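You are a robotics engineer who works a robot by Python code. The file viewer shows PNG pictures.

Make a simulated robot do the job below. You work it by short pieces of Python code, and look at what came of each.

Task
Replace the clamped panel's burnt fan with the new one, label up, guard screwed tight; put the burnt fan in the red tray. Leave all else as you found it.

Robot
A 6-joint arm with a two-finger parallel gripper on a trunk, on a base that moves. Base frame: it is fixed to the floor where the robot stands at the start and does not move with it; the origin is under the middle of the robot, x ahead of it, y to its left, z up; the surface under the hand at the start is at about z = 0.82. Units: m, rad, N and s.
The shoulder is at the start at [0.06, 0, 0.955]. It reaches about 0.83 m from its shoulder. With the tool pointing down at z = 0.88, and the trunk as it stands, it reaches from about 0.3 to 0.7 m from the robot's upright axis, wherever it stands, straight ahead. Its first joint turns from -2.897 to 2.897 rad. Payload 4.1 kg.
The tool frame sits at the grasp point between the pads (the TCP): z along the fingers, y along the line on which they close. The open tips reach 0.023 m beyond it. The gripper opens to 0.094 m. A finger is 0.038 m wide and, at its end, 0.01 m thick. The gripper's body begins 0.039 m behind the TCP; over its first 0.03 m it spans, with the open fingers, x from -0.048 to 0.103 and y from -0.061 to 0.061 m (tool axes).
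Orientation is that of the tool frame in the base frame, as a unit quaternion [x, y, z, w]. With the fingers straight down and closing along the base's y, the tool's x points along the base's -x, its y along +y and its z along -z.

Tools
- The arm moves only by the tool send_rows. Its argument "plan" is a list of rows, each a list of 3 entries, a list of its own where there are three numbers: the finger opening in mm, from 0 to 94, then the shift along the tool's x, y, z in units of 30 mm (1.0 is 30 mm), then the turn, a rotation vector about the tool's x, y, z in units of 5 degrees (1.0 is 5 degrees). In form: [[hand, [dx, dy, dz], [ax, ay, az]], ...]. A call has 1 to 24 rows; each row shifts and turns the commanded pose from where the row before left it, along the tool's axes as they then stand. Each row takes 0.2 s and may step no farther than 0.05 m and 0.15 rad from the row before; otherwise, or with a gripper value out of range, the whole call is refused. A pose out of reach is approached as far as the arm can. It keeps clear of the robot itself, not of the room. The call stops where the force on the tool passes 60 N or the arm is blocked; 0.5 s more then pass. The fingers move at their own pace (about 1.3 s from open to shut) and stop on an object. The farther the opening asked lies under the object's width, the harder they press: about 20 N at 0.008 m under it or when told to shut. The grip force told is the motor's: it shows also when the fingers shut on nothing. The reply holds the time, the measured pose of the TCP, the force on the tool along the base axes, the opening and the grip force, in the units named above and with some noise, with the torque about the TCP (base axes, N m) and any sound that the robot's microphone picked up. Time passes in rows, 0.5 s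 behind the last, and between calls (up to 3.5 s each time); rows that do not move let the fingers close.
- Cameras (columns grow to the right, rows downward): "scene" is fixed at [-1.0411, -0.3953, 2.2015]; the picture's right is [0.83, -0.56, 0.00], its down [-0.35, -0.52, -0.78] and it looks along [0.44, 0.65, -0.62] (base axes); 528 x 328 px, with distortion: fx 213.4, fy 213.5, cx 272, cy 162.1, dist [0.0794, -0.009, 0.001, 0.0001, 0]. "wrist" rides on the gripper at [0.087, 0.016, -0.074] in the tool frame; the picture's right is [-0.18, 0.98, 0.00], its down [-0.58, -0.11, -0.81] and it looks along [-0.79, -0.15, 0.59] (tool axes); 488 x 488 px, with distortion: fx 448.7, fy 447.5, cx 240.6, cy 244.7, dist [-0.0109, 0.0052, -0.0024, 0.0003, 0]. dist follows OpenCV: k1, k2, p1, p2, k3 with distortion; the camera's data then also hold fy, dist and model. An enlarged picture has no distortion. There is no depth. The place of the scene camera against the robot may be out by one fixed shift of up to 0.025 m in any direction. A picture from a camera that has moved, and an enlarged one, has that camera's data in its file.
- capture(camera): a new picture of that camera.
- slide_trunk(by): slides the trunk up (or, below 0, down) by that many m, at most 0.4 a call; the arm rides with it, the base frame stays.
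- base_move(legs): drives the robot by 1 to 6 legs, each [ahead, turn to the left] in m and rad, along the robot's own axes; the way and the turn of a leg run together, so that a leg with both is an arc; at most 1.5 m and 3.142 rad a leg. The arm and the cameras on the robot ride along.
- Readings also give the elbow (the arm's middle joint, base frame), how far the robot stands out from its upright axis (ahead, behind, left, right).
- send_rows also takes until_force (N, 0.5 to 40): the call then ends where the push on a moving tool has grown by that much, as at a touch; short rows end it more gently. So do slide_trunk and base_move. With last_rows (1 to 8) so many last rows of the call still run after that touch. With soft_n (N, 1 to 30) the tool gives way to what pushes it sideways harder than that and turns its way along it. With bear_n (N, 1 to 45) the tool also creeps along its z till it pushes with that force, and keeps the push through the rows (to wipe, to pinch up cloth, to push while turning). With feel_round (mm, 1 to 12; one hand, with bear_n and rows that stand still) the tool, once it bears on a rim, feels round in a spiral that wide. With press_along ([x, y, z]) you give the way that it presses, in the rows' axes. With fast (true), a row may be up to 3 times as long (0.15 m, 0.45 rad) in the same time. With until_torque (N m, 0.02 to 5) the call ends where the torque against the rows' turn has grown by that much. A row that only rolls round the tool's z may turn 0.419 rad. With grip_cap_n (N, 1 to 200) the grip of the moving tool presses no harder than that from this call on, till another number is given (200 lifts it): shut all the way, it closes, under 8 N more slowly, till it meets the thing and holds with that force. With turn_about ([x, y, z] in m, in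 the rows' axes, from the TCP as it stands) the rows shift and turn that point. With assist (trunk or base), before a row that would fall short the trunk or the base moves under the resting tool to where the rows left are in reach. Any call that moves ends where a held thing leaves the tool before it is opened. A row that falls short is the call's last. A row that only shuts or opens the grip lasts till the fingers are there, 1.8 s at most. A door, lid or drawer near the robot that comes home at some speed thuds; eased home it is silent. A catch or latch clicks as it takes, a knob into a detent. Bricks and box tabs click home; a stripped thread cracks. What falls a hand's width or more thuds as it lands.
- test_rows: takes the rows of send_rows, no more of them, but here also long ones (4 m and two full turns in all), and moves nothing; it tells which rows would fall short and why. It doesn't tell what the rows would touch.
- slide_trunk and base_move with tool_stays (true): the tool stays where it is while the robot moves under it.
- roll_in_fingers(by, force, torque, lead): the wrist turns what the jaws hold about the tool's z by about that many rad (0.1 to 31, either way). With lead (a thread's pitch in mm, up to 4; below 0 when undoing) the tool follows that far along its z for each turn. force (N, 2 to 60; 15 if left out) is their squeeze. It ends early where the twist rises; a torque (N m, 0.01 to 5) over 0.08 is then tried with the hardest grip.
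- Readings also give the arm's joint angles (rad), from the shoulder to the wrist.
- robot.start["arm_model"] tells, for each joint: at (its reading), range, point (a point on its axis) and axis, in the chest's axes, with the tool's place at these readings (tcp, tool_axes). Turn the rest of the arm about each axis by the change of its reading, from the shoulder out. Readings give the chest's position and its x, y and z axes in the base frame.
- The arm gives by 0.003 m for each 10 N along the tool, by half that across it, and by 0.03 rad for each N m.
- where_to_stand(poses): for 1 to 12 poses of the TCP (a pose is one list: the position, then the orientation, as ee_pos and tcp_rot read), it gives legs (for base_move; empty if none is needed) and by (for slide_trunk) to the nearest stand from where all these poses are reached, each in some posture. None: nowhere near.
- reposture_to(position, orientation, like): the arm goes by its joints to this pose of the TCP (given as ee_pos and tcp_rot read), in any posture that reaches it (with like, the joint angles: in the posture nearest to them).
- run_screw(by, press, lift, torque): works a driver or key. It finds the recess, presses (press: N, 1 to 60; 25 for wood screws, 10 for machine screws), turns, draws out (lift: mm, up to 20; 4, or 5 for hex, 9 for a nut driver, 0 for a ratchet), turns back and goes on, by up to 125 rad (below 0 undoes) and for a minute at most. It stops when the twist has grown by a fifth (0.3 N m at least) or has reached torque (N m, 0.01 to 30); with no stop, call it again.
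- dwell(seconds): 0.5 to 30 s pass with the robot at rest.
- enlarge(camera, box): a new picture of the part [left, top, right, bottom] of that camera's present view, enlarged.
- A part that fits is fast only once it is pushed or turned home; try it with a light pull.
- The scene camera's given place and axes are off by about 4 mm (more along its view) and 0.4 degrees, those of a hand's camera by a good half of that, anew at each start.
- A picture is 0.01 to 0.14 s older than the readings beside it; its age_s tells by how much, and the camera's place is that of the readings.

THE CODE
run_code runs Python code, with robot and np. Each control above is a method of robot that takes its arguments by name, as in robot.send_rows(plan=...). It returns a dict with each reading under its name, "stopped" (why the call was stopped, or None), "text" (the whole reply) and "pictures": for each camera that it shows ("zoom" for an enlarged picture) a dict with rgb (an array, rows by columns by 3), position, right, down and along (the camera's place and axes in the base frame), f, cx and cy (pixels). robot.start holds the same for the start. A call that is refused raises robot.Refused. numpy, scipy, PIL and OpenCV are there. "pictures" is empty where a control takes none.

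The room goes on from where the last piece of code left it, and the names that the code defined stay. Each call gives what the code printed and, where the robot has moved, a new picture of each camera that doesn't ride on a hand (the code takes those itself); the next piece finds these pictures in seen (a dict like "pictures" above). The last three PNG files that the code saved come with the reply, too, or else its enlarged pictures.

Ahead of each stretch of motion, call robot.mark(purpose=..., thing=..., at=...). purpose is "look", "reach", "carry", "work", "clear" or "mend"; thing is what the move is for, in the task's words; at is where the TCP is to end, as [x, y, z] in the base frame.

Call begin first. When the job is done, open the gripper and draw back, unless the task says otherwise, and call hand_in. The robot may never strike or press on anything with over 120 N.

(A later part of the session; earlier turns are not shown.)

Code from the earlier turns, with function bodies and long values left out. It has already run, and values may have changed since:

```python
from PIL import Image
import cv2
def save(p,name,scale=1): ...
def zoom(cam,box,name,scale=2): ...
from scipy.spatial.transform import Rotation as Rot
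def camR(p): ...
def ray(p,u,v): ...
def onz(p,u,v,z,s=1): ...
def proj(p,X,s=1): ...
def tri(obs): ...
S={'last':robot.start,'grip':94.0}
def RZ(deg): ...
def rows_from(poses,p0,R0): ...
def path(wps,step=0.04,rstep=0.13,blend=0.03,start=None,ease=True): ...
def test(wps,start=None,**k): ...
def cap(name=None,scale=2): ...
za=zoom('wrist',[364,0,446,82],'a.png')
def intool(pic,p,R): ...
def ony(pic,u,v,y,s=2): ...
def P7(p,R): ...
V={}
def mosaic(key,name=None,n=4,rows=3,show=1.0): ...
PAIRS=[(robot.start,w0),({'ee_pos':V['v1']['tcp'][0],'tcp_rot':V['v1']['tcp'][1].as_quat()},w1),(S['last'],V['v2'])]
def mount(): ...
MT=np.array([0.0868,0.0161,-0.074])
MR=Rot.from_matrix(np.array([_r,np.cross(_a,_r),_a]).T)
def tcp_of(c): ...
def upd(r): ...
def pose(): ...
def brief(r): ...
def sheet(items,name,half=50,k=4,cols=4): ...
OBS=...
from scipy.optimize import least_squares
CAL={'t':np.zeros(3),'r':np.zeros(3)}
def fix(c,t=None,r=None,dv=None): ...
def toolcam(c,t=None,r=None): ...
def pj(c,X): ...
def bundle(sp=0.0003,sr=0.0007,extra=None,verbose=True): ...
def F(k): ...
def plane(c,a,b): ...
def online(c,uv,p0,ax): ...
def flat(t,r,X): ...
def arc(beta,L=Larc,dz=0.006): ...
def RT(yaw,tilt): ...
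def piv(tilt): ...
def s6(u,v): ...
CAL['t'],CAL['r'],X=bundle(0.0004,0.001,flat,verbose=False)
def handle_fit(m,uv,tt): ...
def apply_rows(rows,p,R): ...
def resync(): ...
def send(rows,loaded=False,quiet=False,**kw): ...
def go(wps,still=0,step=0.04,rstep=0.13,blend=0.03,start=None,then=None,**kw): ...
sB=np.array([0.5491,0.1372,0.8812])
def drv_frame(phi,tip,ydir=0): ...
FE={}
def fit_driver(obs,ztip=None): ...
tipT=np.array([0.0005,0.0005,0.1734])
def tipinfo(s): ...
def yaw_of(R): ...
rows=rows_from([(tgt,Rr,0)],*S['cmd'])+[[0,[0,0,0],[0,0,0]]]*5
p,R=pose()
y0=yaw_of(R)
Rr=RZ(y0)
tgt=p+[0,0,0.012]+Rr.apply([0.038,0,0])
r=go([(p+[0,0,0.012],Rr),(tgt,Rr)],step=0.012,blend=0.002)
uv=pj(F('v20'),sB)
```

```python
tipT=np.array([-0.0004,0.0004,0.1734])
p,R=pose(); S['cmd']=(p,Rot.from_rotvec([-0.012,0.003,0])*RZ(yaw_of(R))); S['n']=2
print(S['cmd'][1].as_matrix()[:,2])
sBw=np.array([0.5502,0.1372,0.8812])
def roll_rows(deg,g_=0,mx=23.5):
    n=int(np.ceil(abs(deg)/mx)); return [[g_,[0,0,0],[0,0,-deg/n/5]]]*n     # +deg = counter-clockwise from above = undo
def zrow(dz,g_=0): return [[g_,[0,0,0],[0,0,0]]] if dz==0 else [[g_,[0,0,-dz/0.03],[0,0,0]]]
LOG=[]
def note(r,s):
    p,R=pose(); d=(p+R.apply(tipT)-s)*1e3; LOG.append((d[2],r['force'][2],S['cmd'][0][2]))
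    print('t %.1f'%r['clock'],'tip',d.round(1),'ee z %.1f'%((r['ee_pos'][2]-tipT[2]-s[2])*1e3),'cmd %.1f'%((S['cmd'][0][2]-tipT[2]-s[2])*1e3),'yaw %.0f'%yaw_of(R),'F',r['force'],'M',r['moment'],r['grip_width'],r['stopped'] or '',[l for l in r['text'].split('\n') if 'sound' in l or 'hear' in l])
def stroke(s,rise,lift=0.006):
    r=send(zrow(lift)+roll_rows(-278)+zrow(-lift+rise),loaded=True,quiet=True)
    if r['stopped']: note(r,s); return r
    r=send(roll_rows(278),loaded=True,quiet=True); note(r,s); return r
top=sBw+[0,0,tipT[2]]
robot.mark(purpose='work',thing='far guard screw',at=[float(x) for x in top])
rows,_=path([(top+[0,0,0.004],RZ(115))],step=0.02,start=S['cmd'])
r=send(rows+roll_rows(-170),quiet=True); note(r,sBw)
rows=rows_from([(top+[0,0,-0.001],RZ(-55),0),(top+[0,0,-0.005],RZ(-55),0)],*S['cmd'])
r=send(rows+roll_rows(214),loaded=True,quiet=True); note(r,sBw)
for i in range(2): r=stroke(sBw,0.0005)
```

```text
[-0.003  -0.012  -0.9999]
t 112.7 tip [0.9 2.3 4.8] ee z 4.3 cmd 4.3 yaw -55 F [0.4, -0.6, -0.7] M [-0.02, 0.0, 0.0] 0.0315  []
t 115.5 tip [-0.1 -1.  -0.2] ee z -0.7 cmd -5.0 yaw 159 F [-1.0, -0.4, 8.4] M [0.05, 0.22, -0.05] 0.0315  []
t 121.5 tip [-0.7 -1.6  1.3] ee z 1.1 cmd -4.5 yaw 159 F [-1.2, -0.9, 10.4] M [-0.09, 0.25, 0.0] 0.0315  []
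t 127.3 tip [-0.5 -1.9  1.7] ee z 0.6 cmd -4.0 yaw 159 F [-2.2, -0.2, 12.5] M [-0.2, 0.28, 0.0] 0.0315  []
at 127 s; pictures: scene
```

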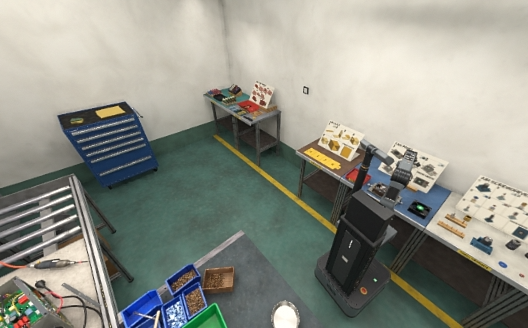

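```python
r=stroke(sBw,0.002,lift=0.0095)
r=stroke(sBw,0.001,lift=0.0085)
```

```text
t 133.3 tip [ 0.2  3.6 -1.4] ee z -3.1 cmd -2.0 yaw 159 F [0.7, 2.9, 1.0] M [0.4, -0.15, 0.0] 0.0315  []
t 139.7 tip [ 0.4  1.  -1.3] ee z -0.9 cmd -1.0 yaw 159 F [0.2, 2.6, 0.1] M [0.28, 0.02, 0.0] 0.0315  []
at 140 s; pictures: scene
```

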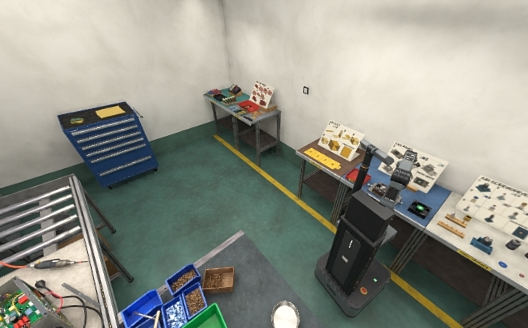

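```python
p,R=S['cmd']; Rr=RZ(140); tgt=p+[0,0,0.02]+Rr.apply([0.04,-0.02,0])
robot.mark(purpose='look',thing='far guard screw',at=[float(x) for x in tgt])
r=go([(p+[0,0,0.018],R),(tgt,Rr)],step=0.015,blend=0.002)
print(S['cmd'][0],S['cmd'][1].as_matrix()[:,2],r['ee_pos'])
m=mosaic('v21','a.png',show=0.6)
uv=pj(F('v21'),sB); print(uv); sheet([('v21','sB',*uv)],'b.png',half=100,k=4,cols=1)
z=zoom('scene',[360,152,434,198],'c.png')
```

```text
t 141.1 pos [0.5934 0.1289 1.0737] z [ 0.0021 -0.0054 -1.    ] yaw 139.99 F [-0.6, -0.2, -0.8] M [0.01, -0.01, -0.02] w 0.0315 gf 20.1 stop None
[0.5936 0.1273 1.0736] [ 0.0005 -0.0014 -1.    ] [0.5937, 0.1286, 1.0735]
[1192.0846    8.3356]
at 141 s; pictures: scene, a.png, b.png, c.png
```

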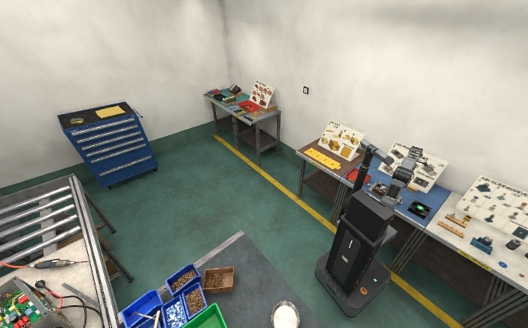

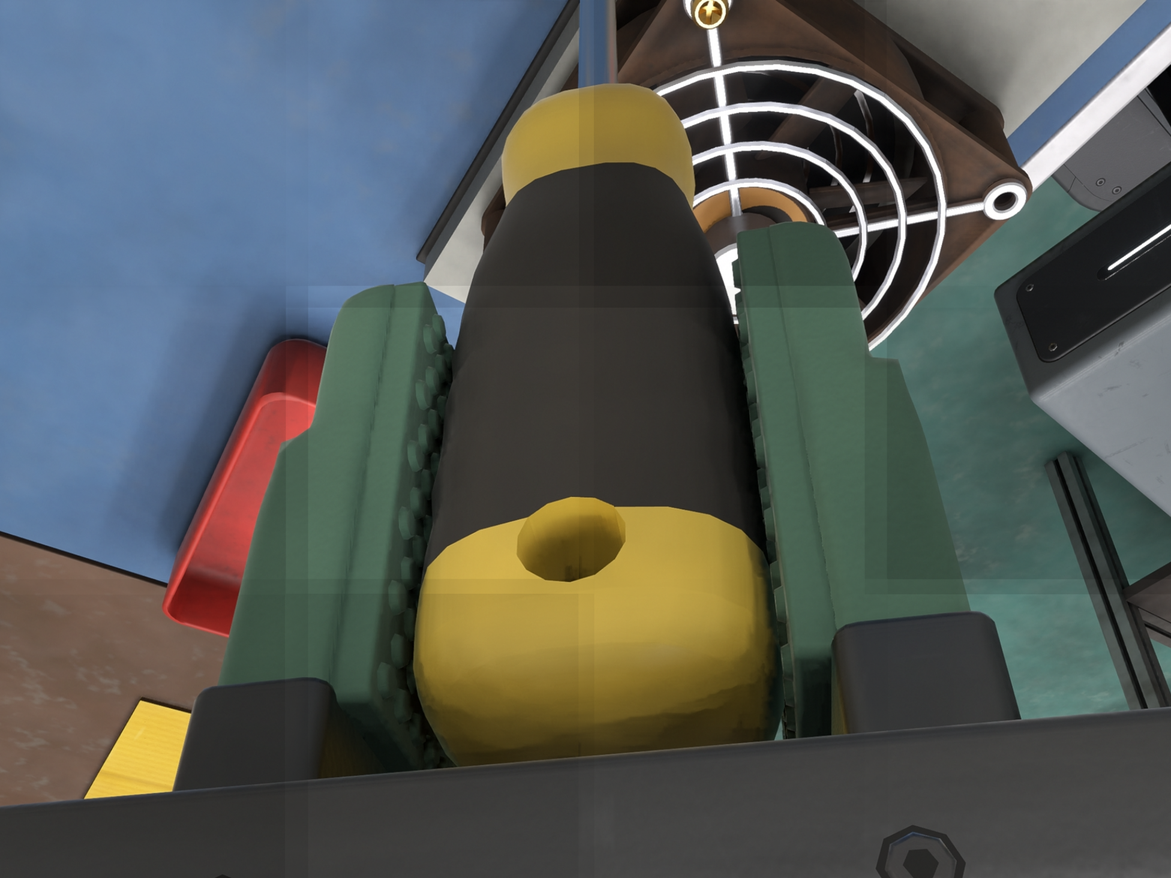

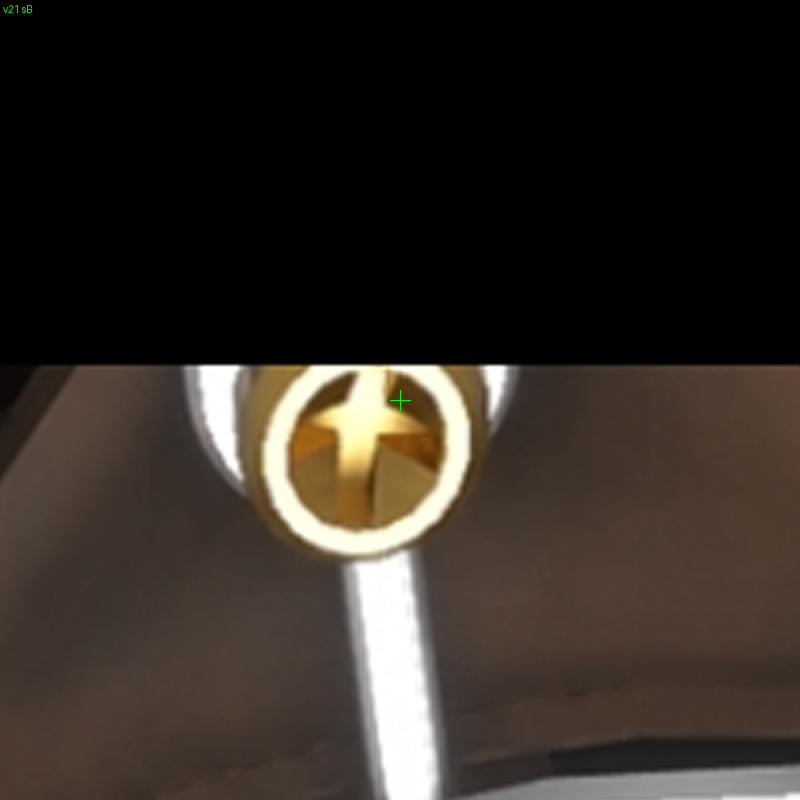

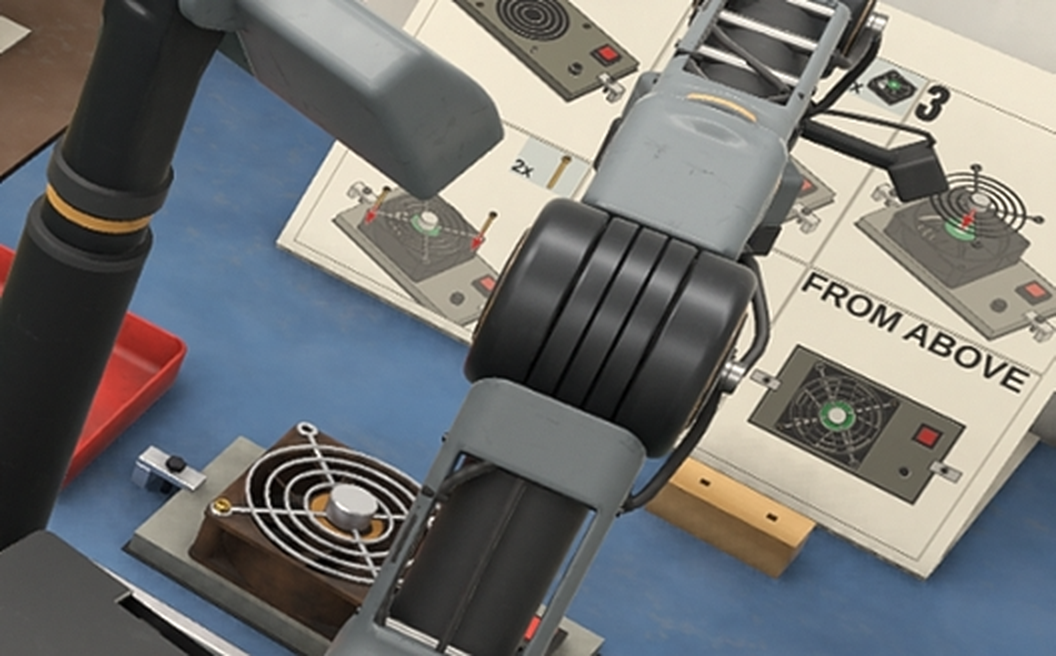

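```python
a=fit_driver({'hole':s6(571,539),'bound':(980,275),'collar':(982,143)},0.1734)
def overlay(key,circles,box,name=None,k=4,cam=None,pts=()):
    c=cam or F(key); u0,v0,u1,v1=box
    M=np.array([[k,0,-k*u0],[0,k,-k*v0]],float); im=cv2.warpAffine(V[key]['rgb'],M,(int((u1-u0)*k),int((v1-v0)*k)),flags=cv2.INTER_CUBIC)
    for cen,rad,col in circles:
        th=np.linspace(0,2*np.pi,40 if rad<0.02 else 360,endpoint=False); P=np.array(cen)+rad*np.c_[np.cos(th),np.sin(th),0*th]
        for q in (pj(c,P)-[u0,v0])*k: cv2.circle(im,(int(round(q[0])),int(round(q[1]))),1,col,-1)
    for P in pts:
        q=(pj(c,P)-[u0,v0])*k; cv2.drawMarker(im,(int(round(q[0])),int(round(q[1]))),(0,255,0),cv2.MARKER_CROSS,14)
    if name: Image.fromarray(im).save(name)
    return im
def locate(key,obs,sp=0.0007,sr=0.001,verbose=True):
    s=least_squares(lambda d:np.r_[np.ravel([(pj(fix(V[key],dv=d),X[n] if isinstance(n,str) else n)-uv)/1.0 for n,uv in obs]),d[:3]/sp,d[3:]/sr],np.zeros(6),x_scale=1e-3)
    if verbose: print(key,'pose correction',(s.x*1e3).round(2),'res',s.fun[:-6].round(1))
    V[key]['dv']=s.x; return fix(V[key],dv=s.x)
c21=locate('v21',[('eNR',s6(1005,201)),('pFL',s6(424,281))])
c20=locate('v20',[('eNR',s6(963,201.5))])
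c3=locate('v3',[(n,OBS['v3'][n]) for n in ('eNR','eFL','sB','pFL')]); c1=locate('v1',[(n,OBS['v1'][n]) for n in ('eNR','eFL','sB','pFL','pFR')])
eB=np.r_[X['sB'][:2],X['eNR'][2]]; ctr=(X['eNR']+X['eFL'])/2
ims=[]
for key,c in (('v3',c3),('v20',c20),('v21',c21)):
    uv=pj(c,eB); ims.append(overlay(key,[(eB,0.0058,(255,0,0)),(X['sB'],0.0034,(0,255,0)),(X['sB']+[0,0,0.003],0.0034,(0,0,255)),(ctr+[0,0,0.001],0.056,(255,0,255))],(uv[0]-80,uv[1]-60,uv[0]+80,uv[1]+160),cam=c))
Image.fromarray(np.hstack(ims)).save('a.png')
# outer ring: top flat centre line
for zz in (0.877,0.878,0.879):
    print(zz,[round(float(np.linalg.norm((onz(c,*uv,zz)-ctr)[:2])),4) for c,uv in [(c1,(1290,136)),(c1,(1235,699)),(c1,(922,450)),(c1,(1598,400)),(c3,(1510,223)),(c3,(1385,820)),(c3,(1061,580))]])
```

```text
phi 2.58 tip x,z [-0.0049  0.1733] e 0.0029 res [-0.1 -0.6  0.4  2.5 -0.4 -2.  -0.4]
v21 pose correction [-0.64 -1.04  0.94  0.01  0.34  0.59] res [ 0.7 -0.3 -0.4  0.6]
v20 pose correction [-0.91  0.71  0.87  0.29  0.58 -0.16] res [0.1 0.4]
v3 pose correction [ 0.93  0.38 -0.25  0.05 -0.26 -0.12] res [-0.2  0.2  0.4 -0.1 -0.3 -0.1 -0.1 -0. ]
v1 pose correction [-0.11 -0.62  0.21  0.05 -0.16 -0.3 ] res [-0.2 -0.3  0.3  0.1 -0.5  0.3 -0.1  0.3  0.4 -0.2]
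0.877 [0.0556, 0.0592, 0.0565, 0.0573, 0.0552, 0.0594, 0.0562]
0.878 [0.0561, 0.0582, 0.0565, 0.0571, 0.0558, 0.0582, 0.0562]
0.879 [0.0567, 0.0572, 0.0565, 0.0568, 0.0564, 0.0571, 0.0562]
at 141 s; pictures: a.png
```

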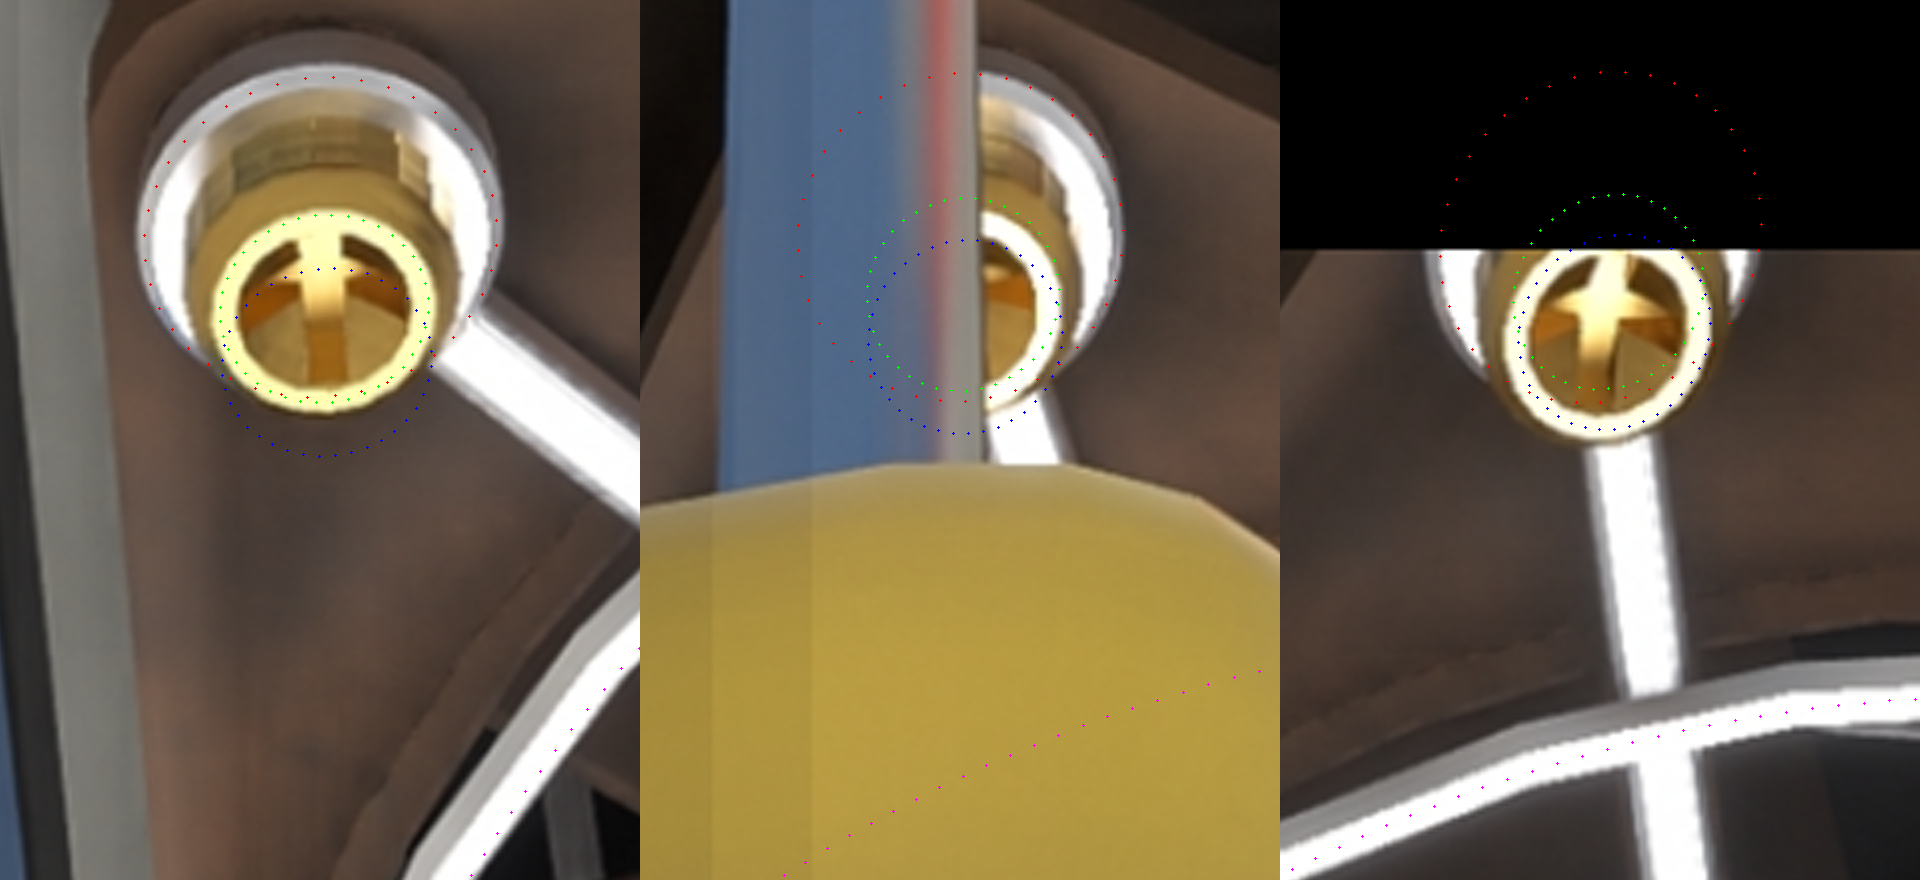

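```python
print(pose()[0],pose()[1].as_matrix()[:,2])
for i in range(4):
    r=upd(robot.dwell(seconds=0.5)); p,R=pose(); print(p,R.as_matrix()[:,2],r['ee_pos'],r['tcp_rot'],r['joint angles'],r['chest position'],r['force'])
d=np.array([np.r_[tcp_of(c)[0]-r_['ee_pos'],(tcp_of(c)[1]*Rot.from_quat(r_['tcp_rot']).inv()).as_rotvec()] for r_,c in PAIRS])*1e3
print(d.mean(0),d.std(0)); print(mount())
```

```text
[0.5934 0.1289 1.0737] [ 0.0021 -0.0054 -1.    ]
[0.593  0.1289 1.0737] [ 0.0027 -0.0055 -1.    ] [0.5933, 0.1286, 1.0735] [0.94, -0.341, 0.002, 0.003] [-0.29, 0.25, 0.0, 1.422, -0.005, 1.47, -2.154] [0.0999, 0.001, 0.9542] [-0.2, -0.6, -1.5]
[0.593  0.1289 1.0737] [ 0.0027 -0.0054 -1.    ] [0.5933, 0.1286, 1.0736] [0.94, -0.341, 0.002, 0.003] [-0.29, 0.25, 0.0, 1.422, -0.005, 1.47, -2.154] [0.0999, 0.001, 0.9542] [-0.2, 0.0, -1.4]
[0.593  0.1288 1.0737] [ 0.0027 -0.0054 -1.    ] [0.5933, 0.1286, 1.0736] [0.94, -0.341, 0.002, 0.003] [-0.29, 0.25, 0.0, 1.422, -0.005, 1.47, -2.154] [0.0999, 0.001, 0.9542] [-0.7, -1.0, 0.0]
[0.593  0.1288 1.0737] [ 0.0026 -0.0054 -1.    ] [0.5933, 0.1286, 1.0736] [0.94, -0.341, 0.002, 0.003] [-0.29, 0.25, 0.0, 1.422, -0.005, 1.47, -2.154] [0.0999, 0.001, 0.9542] [0.4, 0.4, -0.9]
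[ 0.2604 -0.1062  0.2553 -0.3161 -0.0945  0.6633] [0.7869 0.6864 0.6045 1.6401 1.3043 1.386 ]
(array([ 0.087 ,  0.016 , -0.0743]), Rotation.from_matrix(array([[-0.1841, -0.5811, -0.7927],
                            [ 0.9829, -0.1088, -0.1485],
                            [ 0.    , -0.8065,  0.5912]])), array([0.0008, 0.0007, 0.0007]))
at 143 s; pictures: scene
```

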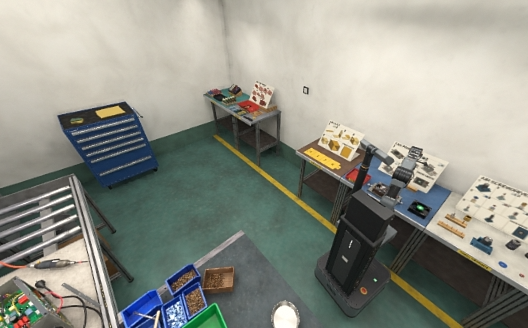

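```python
AM=robot.start['arm_model']
def fk(q,chest=np.array([0.1005,0.0012,0.9544])):
    p=np.array(AM['tcp']);R=Rot.from_matrix(np.array(AM['tool_axes']).T)
    for i in range(6,-1,-1):
        a=np.array(AM['axis'][i]); 
        if np.linalg.norm(a)<.5: continue
        Q=Rot.from_rotvec(a/np.linalg.norm(a)*(q[i]-AM['at'][i])); c=np.array(AM['point'][i]); p=c+Q.apply(p-c); R=Q*R
    return p+chest,R
def dpose(a,b): return np.r_[a[0]-b[0],(a[1]*b[1].inv()).as_rotvec()]*1e3
D1=[];D2=[]
for k,m in V.items():
    pr=min(PAIRS,key=lambda x:np.linalg.norm(x[1]['position']-m['position'])); m['ee']=(np.array(pr[0]['ee_pos']),Rot.from_quat(pr[0]['tcp_rot']))
    if k=='v1': continue
    f_=fk(m['q']); D1.append(dpose(tcp_of(pr[1]),f_)); D2.append(dpose(m['ee'],f_)); print(k,D1[-1].round(1),D2[-1].round(1),dpose(tcp_of(m),tcp_of(pr[1])).round(1)[:3])
D1=np.array(D1);D2=np.array(D2)
a,b,c_=D1.var(0),D2.var(0),(D1-D2).var(0)
print('mean',D1.mean(0),D2.mean(0)); print('var cam',(a+c_-b)/2,'\nvar ee',(b+c_-a)/2,'\nvar fk',(a+b-c_)/2)
```

```text
v2 [-0.  -2.2  0.5 -1.7  1.   0.5] [ 0.5 -0.4  0.5 -0.1 -0.1  0.5] [0. 0. 0.]
v3 [-1.5 -1.6  1.6 -1.2  0.4  1.6] [-0.5 -0.8  1.   0.6 -1.2 -0.2] [ 0. -0.  0.]
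v4 [ 0.3 -1.3  2.4  0.2 -1.2  3.5] [ 0.8 -0.5  1.5 -0.3 -4.6  1.2] [ 0.  0. -0.]
v5 [ 0.3 -1.6  0.9 -0.4  0.   0.2] [ 0.6 -0.8  1.1  0.  -0.9  0.3] [ 0.  0. -0.]
v6 [-0.5 -2.   0.7 -1.3  0.   1.7] [-0.7 -1.4  0.3  1.8  0.1  0.7] [ 0. -0. -0.]
v7 [ 0.2 -2.  -0.3 -1.3  2.   0.5] [ 0.1 -1.7 -0.4  2.   0.7 -0.9] [-0.3 -0.1 -0.5]
v8 [-0.1 -1.5  1.3 -2.5 -1.3  1.2] [-1.  -1.5  1.5 -2.1  0.6  1.6] [0. 0. 0.]
v9 [-0.  -1.9  0.5 -2.   0.2  1.6] [ 0.2 -2.  -0.1 -1.7 -0.1  1.1] [-0.  0. -0.]
v10 [-0.6 -0.1  1.7 -1.8 -0.7 -0.3] [-0.5 -1.1  0.3  3.1  0.9 -0.7] [0.1 0.3 0. ]
v11 [-0.4 -1.   1.   0.4 -2.4  2.5] [ 1.4 -1.8  0.1 -1.4 -1.5  1.7] [-0.  0.  0.]
v12 [ 0.6 -1.5  0.2 -0.4 -1.3 -1.6] [-0.1 -1.7 -0.6 -2.8 -0.5 -2.3] [0. 0. 0.]
v13 [ 0.3 -0.2  0.4 -0.4  1.4 -0.2] [ 0.3  0.2 -0.1  0.5  3.1 -2.4] [-0. -0. -0.]
v14 [-0.3 -1.9  0.1 -1.8  1.2 -0.5] [ 0.  -0.5  0.3 -2.1 -0.4  0.2] [ 0.  0. -0.]
v15 [ 0.1 -1.7  0.7  1.6 -0.6  0.7] [-0.9 -1.1  1.6  2.4 -3.   1.1] [ 0. -0. -0.]
v16 [ 0.2 -2.3  1.3 -1.6  0.2 -1. ] [-0.8 -1.5 -0.1 -2.5  0.3 -2.2] [0. 0. 0.]
v17 [-0.1  0.1  1.2  0.6  0.2  2.9] [-1.9 -0.6  1.1 -1.6  0.6 -1.1] [-0. -0. -0.]
v18 [ 0.9 -1.1  0.4  0.5  0.2 -0.1] [ 0.5 -2.   0.7  0.6  1.8 -3.8] [ 0. -0. -0.]
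v19 [ 0.2 -0.5  1.3  1.   0.6  1.5] [-0.2 -0.8  0.1  1.6  1.2  0.4] [ 0. -0. -0.]
v20 [ 0.8 -1.8  0.2 -1.4 -0.3  1.6] [ 0.3 -0.6  1.1  1.5  0.1 -1.2] [0. 0. 0.]
v21 [ 0.2 -0.4  0.8 -0.6 -1.1  0.7] [ 0.4 -0.8  0.6  0.4  0.5  3. ] [ 0. -0. -0.]
mean [ 0.0286 -1.3325  0.8504 -0.7092 -0.0649  0.8561] [-0.0648 -1.0714  0.5206 -0.0017 -0.1123 -0.158 ]
var cam [0.1543 0.384  0.2115 0.8363 0.3259 0.577 ] 
var ee [0.4326 0.2191 0.2089 2.5639 1.8003 1.615 ] 
var fk [0.1037 0.136  0.1849 0.388  0.7668 1.0456]
at 143 s; pictures: none, as the robot has not moved
```

```python
BC=(D1.mean(0)-D2.mean(0))*1e-3; BF=-D2.mean(0)*1e-3
def fuse(cam,ee,q):
    f_=fk(q); d=0.33*(dpose(tcp_of(cam),ee)*1e-3-BC)+0.45*(dpose(f_,ee)*1e-3-BF)
    d[3:]=0.44*(dpose(tcp_of(cam),ee)*1e-3-BC)[3:]+0.42*(dpose(f_,ee)*1e-3-BF)[3:]
    return ee[0]+d[:3],Rot.from_rotvec(d[3:])*ee[1]
def setcam(m,p,R):
    M=(R*MR).as_matrix(); m.update(position=p+R.apply(MT),right=M[:,0],down=M[:,1],along=M[:,2])
for k,m in V.items():
    if 'raw' in m: continue
    m['raw']={j:m[j] for j in ('position','right','down','along')}
    if k=='v1':
        f_=fk(m['q'],np.array([-0.0004,0.0012,0.9549])); d=0.33*(dpose(tcp_of(m),m['ee'])*1e-3-BC)+0.4*(dpose(f_,m['ee'])*1e-3-BF); setcam(m,m['ee'][0]+d[:3],Rot.from_rotvec(d[3:])*m['ee'][1])
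    else: setcam(m,*fuse(m['raw'],m['ee'],m['q']))
def pose():
    r=S['last']; return fuse(S['cam'],(np.array(r['ee_pos']),Rot.from_quat(r['tcp_rot'])),r['joint angles'])
_mosaic=mosaic
def mosaic(key,name=None,**kw):
    m=_mosaic(key,name,**kw); m['raw']={j:m[j] for j in ('position','right','down','along')}; setcam(m,*pose()); return m
OBS['v18']=dict(sA=(1575,486.5),knob=(1341,218)); OBS['v17']=dict(eFL=(1541,650)); OBS['v21']=dict(eNR=s6(1005,201),pFL=s6(424,281)); OBS['v19']=dict(pFR=s6(312,12),nFL=s6(101,232))
OBS['v2']['nFL']=(82,442); OBS['v14']['nFL']=s6(975,227); OBS['v20']=dict(eNR=s6(963,201.5))
OBS['v5']=dict(b2=s6(111,291)); OBS['v9']=dict(b2=s6(119,161))
CAL['t'],CAL['r'],X=bundle(0.0004,0.0007,flat); print(S['seam'])
for n in X: print(n,X[n])
sheet([(k,n,*uv) for k in ('v17','v18','v19','v20','v21','v5','v9') for n,uv in OBS[k].items()]+[(k,'nFL',*OBS[k]['nFL']) for k in ('v2','v14')],'a.png',half=40,k=4,cols=6)
```

```text
t mm [ 0.8591 -2.6186  1.459 ] +- [0.3269 0.1292 0.3348] r mrad [ 3.5982  3.3042 -0.4603] +- [0.6853 0.8261 0.8821] rms 0.329290167481873 cost 32.786726691588036
   v1 [-0.09  0.01 -0.13  0.02 -0.18 -0.13]
   v2 [-0.26 -0.13 -0.34 -0.24  0.56 -0.21]
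   v3 [ 0.21  0.23 -0.14  0.08 -0.07  0.07]
   v4 [ 0.15 -0.04 -0.06 -0.13 -0.03  0.11]
   v14 [ 0.41 -0.18 -0.13  0.04 -0.2   0.15]
   v15 [-0.4   0.19  0.17 -0.03  0.2  -0.16]
   v16 [-0.23 -0.23  0.05 -0.08  0.09  0.03]
   v18 [-0.02  0.23  0.15  0.15  0.05 -0.07]
   v17 [ 0.26 -0.38 -0.47 -0.24 -0.22  0.04]
   v21 [-0.21 -0.33  0.52  0.12  0.2   0.29]
   v19 [ 0.19  0.17  0.    0.12 -0.13  0.04]
   v20 [-0.15  0.31  0.21  0.18  0.17 -0.12]
   v5 [ 0.01  0.19  0.15 -0.02 -0.02  0.02]
   v9 [ 0.13 -0.05  0.02 -0.   -0.    0.01]
[0.0189 0.0043 0.0222]
b1 [0.7268 0.0278 0.8479]
b2 [0.716  0.1072 0.848 ]
b3 [0.7477 0.1113 0.848 ]
b4 [0.7583 0.0319 0.848 ]
blk [0.6574 0.3148 0.8273]
eFL [0.5351 0.2421 0.8769]
eNR [0.4449 0.1242 0.8769]
h1 [0.74   0.0497 0.8479]
h2 [0.7346 0.0894 0.848 ]
hh [0.6778 0.1405 0.8516]
knob [0.4901 0.183  0.8898]
nFL [ 0.6027 -0.0283  0.8569]
pFL [0.5426 0.2811 0.836 ]
pFR [0.573  0.0528 0.836 ]
r1 [0.5425 0.0893 0.8464]
r2 [0.5449 0.0695 0.8466]
sA [0.4312 0.2285 0.8807]
sB [0.5489 0.138  0.8811]
at 143 s; pictures: a.png
```

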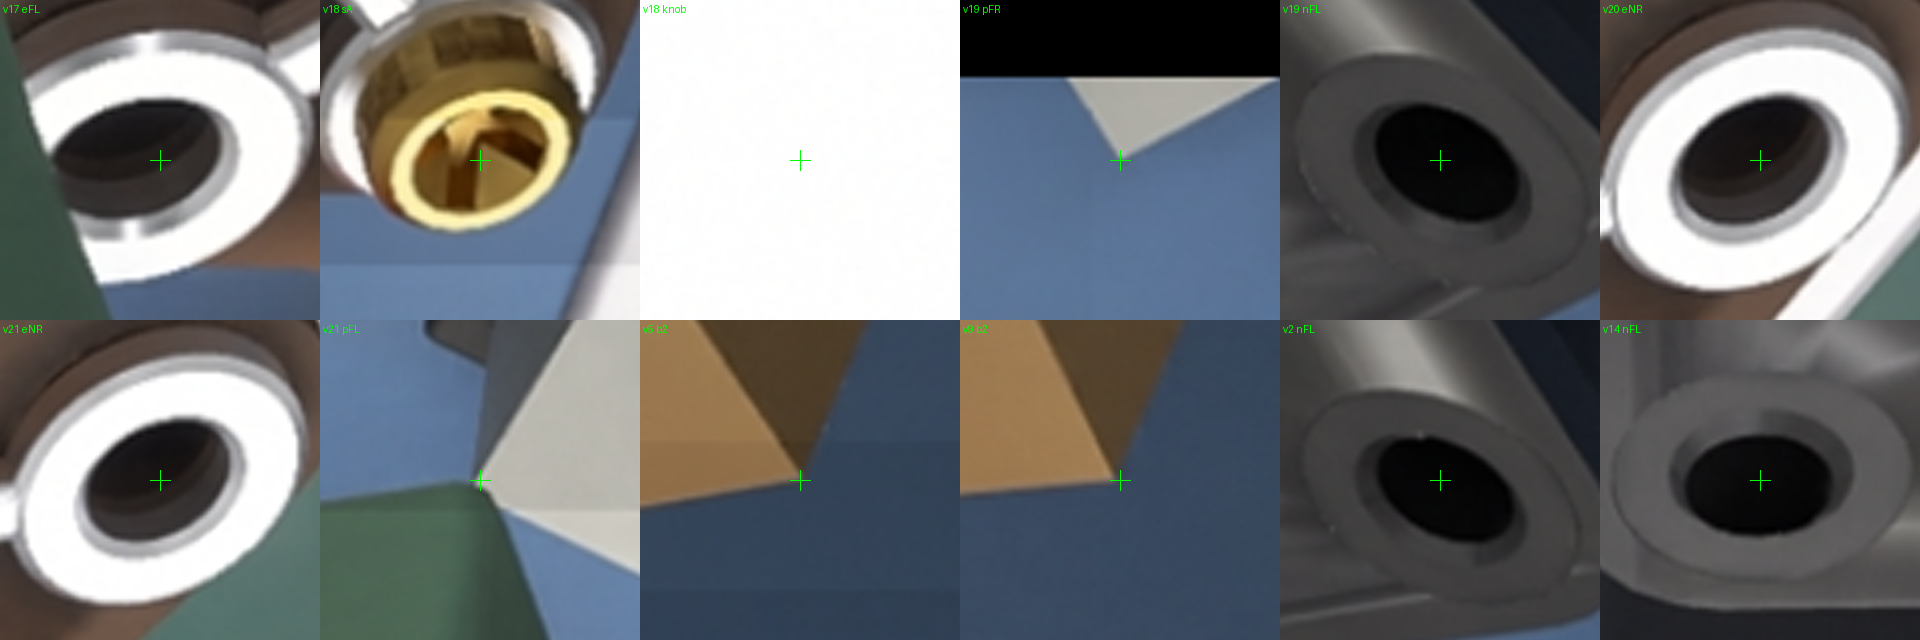

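```python
OBS['v17']['eFL']=(1535.3,650); OBS['v20']['eNR']=(1604.3,336.3)
CAL['t'],CAL['r'],X=bundle(0.0003,0.0006,flat,verbose=False); print(CAL)
print('block foot',tri([(F('v1'),613,994,1),(F('v2'),544,762,1),(F('v15'),*s6(483,129),1)]),tri([(F('v1'),880,974,1),(F('v2'),858,731,1),(F('v5'),*s6(188,105),1)]))
c=F('v16'); p,R=tcp_of(V['v16'])
for zb in (0.819,0.820): tW=onz(c,1047,133,zb); print(tW,R.inv().apply(tW-p),tcp_of(V['v17'])[1].inv().apply(tW-tcp_of(V['v17'])[0]))
for r_,c in PAIRS[-19:-3]:
    ee=(np.array(r_['ee_pos']),Rot.from_quat(r_['tcp_rot'])); d=(dpose(tcp_of(c),ee)*1e-3-BC)*[.55,.55,.55,.75,.75,.75]; p=ee[0]+d[:3];R=Rot.from_rotvec(d[3:])*ee[1]
    print('yaw %.0f'%yaw_of(R),'tcp',((p-X['sB'])*1e3).round(1),'axis at tip',((p+R.apply([0,0,0.174])-X['sB'])*1e3).round(1))
c21=locate('v21',[(n,OBS['v21'][n]) for n in OBS['v21']]); c20=locate('v20',[(n,OBS['v20'][n]) for n in OBS['v20']])
eB=np.r_[X['sB'][:2],X['eNR'][2]]
ims=[]
for key,c,dz in (('v3',locate('v3',[(n,OBS['v3'][n]) for n in ('eNR','eFL','sB','pFL')]),0),('v20',c20,0.001),('v21',c21,0.0035)):
    uv=pj(c,eB); ims.append(overlay(key,[(eB-[0,0,0.0005],0.00605,(255,0,0)),(X['sB']+[0,0,dz],0.0036,(0,0,255))],(uv[0]-55,uv[1]-50,uv[0]+55,uv[1]+60),cam=c,k=5))
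Image.fromarray(np.hstack([i[:545,:545] for i in ims])).save('a.png')
```

```text
{'t': array([ 0.0008, -0.0026,  0.0014]), 'r': array([ 0.0034,  0.0034, -0.0004])}
block foot (array([0.7266, 0.0278, 0.8207]), [0.00038185338588673736, 0.0004469899570086407, 0.00019145560072100426]) (array([0.7163, 0.1073, 0.8203]), [0.00012603519845290914, 0.0004341820570205316, 0.00054520548847969])
[0.6251 0.1684 0.819 ] [-0.0422 -0.0002  0.1687] [-0.0002  0.0006  0.1743]
[0.6252 0.1681 0.82  ] [-0.0417 -0.0001  0.1678] [0.     0.0007 0.1733]
yaw -7 tcp [  0.8  -2.1 171.3] axis at tip [ 0.1 -1.3 -2.7]
yaw 83 tcp [  0.1  -1.7 170.3] axis at tip [ 1.2 -0.6 -3.7]
yaw 133 tcp [  0.3  -2.5 171. ] axis at tip [ 1.6 -0.6 -3. ]
yaw 133 tcp [ 26.  -29.2 180.9] axis at tip [ 26.  -31.3   6.9]
yaw -55 tcp [  1.2   1.  178. ] axis at tip [1.3 1.3 4. ]
yaw 159 tcp [  1.3  -1.5 173. ] axis at tip [ 1.2 -1.3 -1. ]
yaw -119 tcp [  1.8  -0.7 173.1] axis at tip [ 2.8 -0.9 -0.9]
yaw 159 tcp [  0.9  -1.2 174.6] axis at tip [ 0.5 -1.8  0.6]
yaw -119 tcp [  1.5  -1.6 173. ] axis at tip [ 1.9 -1.2 -1. ]
yaw 159 tcp [  2.   -1.1 174.6] axis at tip [ 1.3 -2.3  0.6]
yaw -119 tcp [  0.9  -2.5 171. ] axis at tip [ 0.5 -2.4 -3. ]
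yaw 159 tcp [  0.9   1.3 171.2] axis at tip [ 2.3  3.3 -2.8]
yaw -119 tcp [  2.2  -1.4 172.8] axis at tip [ 1.6 -1.4 -1.2]
yaw 159 tcp [  1.5  -1.4 172.3] axis at tip [ 1.7  0.6 -1.7]
yaw 140 tcp [ 44.5  -9.1 192.4] axis at tip [ 44.8 -10.   18.4]
yaw 140 tcp [ 44.1  -9.1 192.4] axis at tip [ 44.5 -10.1  18.4]
v21 pose correction [-0.07 -0.33  0.63  0.24  0.04  0.31] res [ 0.4 -0.3 -0.4  0.5]
v20 pose correction [-0.15  0.29  0.2   0.11  0.11 -0.07] res [-0.   0.1]
v3 pose correction [ 0.32  0.26 -0.16  0.13 -0.12  0.11] res [-0.2 -0.   0.   0.2 -0.  -0.   0.2 -0. ]
at 143 s; pictures: a.png
```

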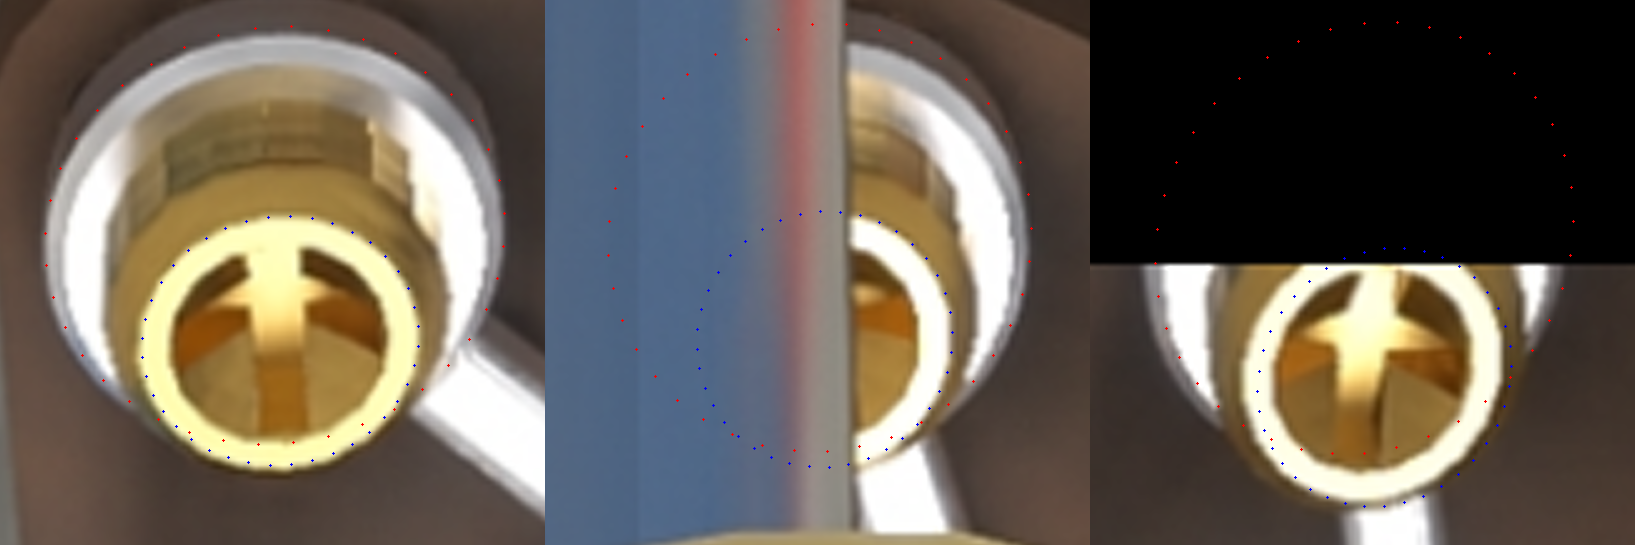

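```python
tc=toolcam(V['v16']); tt16=np.array([-0.0417,0,0.1678])
s=least_squares(lambda a:pj(tc,tt16-drv_frame(a[0],0)[0]*0.1895+drv_frame(a[0],0)[1]*0.0153+[0,a[1],0])-(939,786),[0.2,0]); u16,n16=drv_frame(s.x[0],0); print(np.degrees(s.x[0]))
for nme,uv,rad in [('hole',(939,786),0.0153),('bound',(1006,381),0.0118),('collar',(1016,297),0.011)]:
    s=least_squares(lambda a:pj(tc,tt16-u16*a[0]+n16*rad+[0,a[1],0])-uv,[0.15,0]); FE[nme]=(s.x[0],rad)
a=fit_driver({'hole':(951,912),'bound':(980,262),'collar':(982,123)},0.1733)
def drv_obs(m):
    im=m['rgb'].astype(float); yel=(im[...,0]-im[...,2])/(im[...,0]+im[...,2]+1)
    col=yel[:,975:986].mean(1); v=int(np.argmax((col[60:]>0.3)))+60; b=v+20+int(np.argmax(col[v+20:]<0.25))
    hcol=yel[:,1095:1106].mean(1); h=600+int(np.argmax(hcol[600:]>0.25)); return v,b,h
for k in ('v17','v18','v19','v21'): print(k,drv_obs(V[k]))
a=fit_driver({'hole':s6(571,539),'bound':(980,275),'collar':(982,143)},0.1733)
# slot direction of the near screw
zA=fix(za); zA.update({k:F('v1')[k] for k in ('position','right','down','along')})
e1=onz(zA,477,436,0.881,2); cA=onz(zA,484,380,0.881,2); print('slot az',np.degrees(np.arctan2(*(e1-cA)[1::-1])))
f1=onz(zA,472,406,0.8783,2); f2=onz(zA,482,335,0.8783,2); print(np.degrees(np.arctan2(*(f1-f2)[1::-1])))
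sA=np.array([0.4311,0.2283,0.881])
tipT=np.array([-0.0047,0.0005,0.1733])
Rr=RZ(-83); tgt=sA+[0,0,0.004]-Rr.apply(tipT)
p,R=pose(); S['cmd']=((p+S['cmd'][0])/2,S['cmd'][1])
robot.mark(purpose='reach',thing='near guard screw',at=[float(x) for x in tgt])
mid=(p+tgt)/2; mid[2]=1.085
r=go([(mid,RZ(30)),(tgt+[0,0,0.016],Rr),(tgt,Rr)],step=0.02,rstep=0.145,blend=0.004)
tipinfo(sA); print(r['joint angles'])
z=zoom('scene',[352,164,426,210],'a.png')
```

```text
15.04416239597682
phi 1.02 tip x,z [-0.0005  0.1732] e 0.0025 res [-0.1 -0.7  0.5  2.7 -0.4 -2.2 -0.5]
v17 (130, 264, 856)
v18 (128, 264, 857)
v19 (127, 265, 856)
v21 (151, 277, 843)
phi 2.49 tip x,z [-0.005   0.1732] e 0.0025 res [-0.1 -0.6  0.4  2.6 -0.4 -2.1 -0.5]
slot az 9.392547960445082
8.460333193931536
t 149.8 pos [0.4311 0.2324 1.0589] z [ 0.0009 -0.0027 -1.    ] yaw -82.93 F [0.4, -0.3, -0.2] M [0.02, 0.02, 0.0] w 0.0315 gf 19.5 stop None
   tip-screw mm [ 1.19 -0.97  4.6 ]
[-0.71, -0.054, 0.0, 1.829, -0.003, 1.37, 2.159]
at 150 s; pictures: scene, a.png
```

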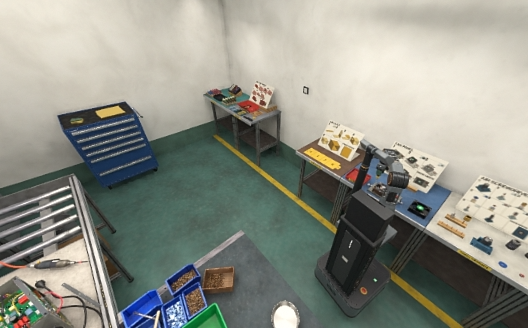

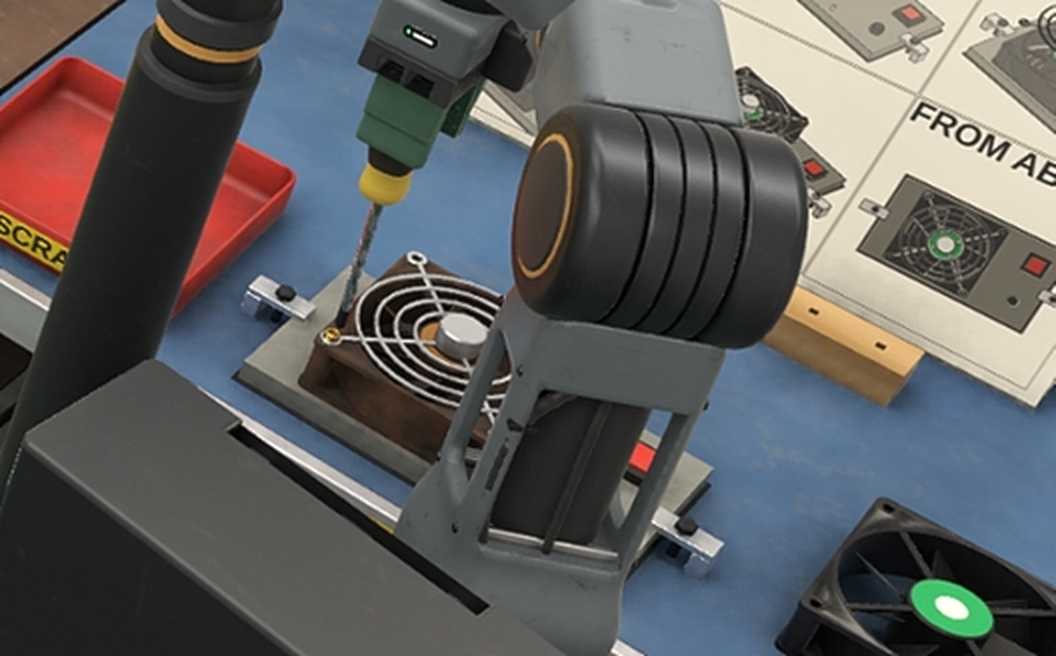

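```python
def szoom(box,n=3):
    zs=[robot.enlarge(camera='scene',box=list(box))['pictures']['zoom'] for _ in range(n)]
    z=dict(zs[0]); z['rgb']=np.mean([q['rgb'] for q in zs],0).astype(np.uint8); return z
sobs=[('sA',(332,334)),('eFL',(416,258)),('knob',(461,330)),('h1',(813,311)),('h2',(880,345)),('nFL',(889,507)),('pFR',(713,467))]
def sfix(z,d):
    q=dict(z); M=Rot.from_rotvec(d[3:]).as_matrix()@camR(z); q.update(position=np.array(z['position'])+d[:3],right=M[:,0],down=M[:,1],along=M[:,2]); return q
s=least_squares(lambda d:np.r_[np.ravel([(pj(sfix(z,d),X[n])*2+.5-uv) for n,uv in sobs]),d[:3]/0.012,d[3:]/0.007],np.zeros(6),x_scale=1e-3); SD=s.x; print(SD,s.fun.round(1))
def scene_check(pts,cen,name,k=10,half=50):
    z=szoom([352,164,426,210]); c=sfix(z,SD); u0,v0=pj(c,cen)-half
    im=cv2.warpAffine(z['rgb'],np.array([[k,0,-k*u0],[0,k,-k*v0]],float),(2*half*k,2*half*k),flags=cv2.INTER_CUBIC)
    im=(255*(im/255.)**0.7).astype(np.uint8)
    for P in pts:
        q=(pj(c,P)-[u0,v0])*k; cv2.circle(im,(int(round(q[0])),int(round(q[1]))),2,(0,255,0),-1)
    Image.fromarray(im).save(name)
p,R=pose(); scene_check([X['sA']]+[p+R.apply(tipT+(np.array([0.0025,0,0])-tipT)*f) for f in np.linspace(0,0.7,15)],sA+[0,0,0.05],'a.png')
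```

```text
[-0.0091 -0.0348  0.0379  0.0116  0.0059  0.011 ] [  2.8   0.3   3.1   3.3   2.8  -0.5  65.7  34.3 -67.  -33.4  -6.4  -2.4
  -1.6  -1.9  -0.8  -2.9   3.2   1.7   0.8   1.6]
at 150 s; pictures: a.png
```

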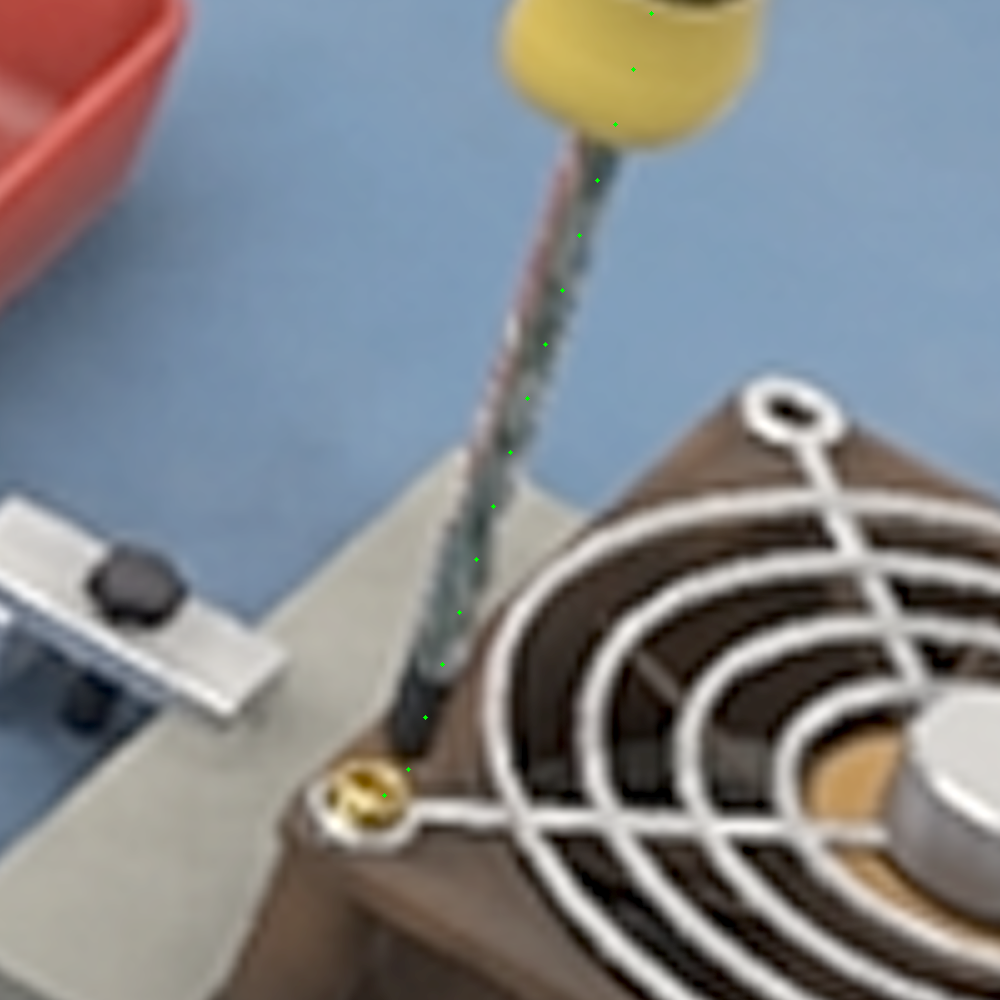

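```python
sobs[3],sobs[4]=('h2',(813,311)),('h1',(880,345))
s=least_squares(lambda d:np.r_[np.ravel([(pj(sfix(z,d),X[n])*2+.5-uv) for n,uv in sobs]),d[:3]/0.012,d[3:]/0.007],np.zeros(6),x_scale=1e-3); SD=s.x; print(SD,s.fun.round(1))
def shift_rows(ds,g_=None):
    R=S['cmd'][1]; return [[float(S['grip'] if g_ is None else g_),[float(x) for x in R.inv().apply(d)/0.03],[0,0,0]] for d in ds]
robot.mark(purpose='work',thing='near guard screw',at=[float(x) for x in sA+[0,0,0.1706]])
r=send(shift_rows([[-0.0012,0.0013,-0.003],[0,0,-0.004],[0,0,-0.0036]]),loaded=True,quiet=True); note(r,sA)
p,R=pose(); scene_check([X['sA']]+[p+R.apply(tipT+(np.array([0.0025,0,0])-tipT)*f) for f in np.linspace(0,0.7,15)],sA+[0,0,0.05],'a.png')
```

```text
[ 0.0055  0.0034  0.0015  0.0045 -0.0024 -0.0002] [-0.5 -0.2 -0.6  1.3  1.5 -1.1  0.1 -0.5  0.1 -0.2 -0.8  0.5  0.3  0.2
  0.5  0.3  0.1  0.6 -0.3 -0. ]
t 150.5 tip [-0.5  0.5 -1.4] ee z -0.5 cmd -6.5 yaw -83 F [-0.8, -0.3, 11.3] M [-0.08, 0.05, -0.01] 0.0315  []
at 151 s; pictures: scene, a.png
```

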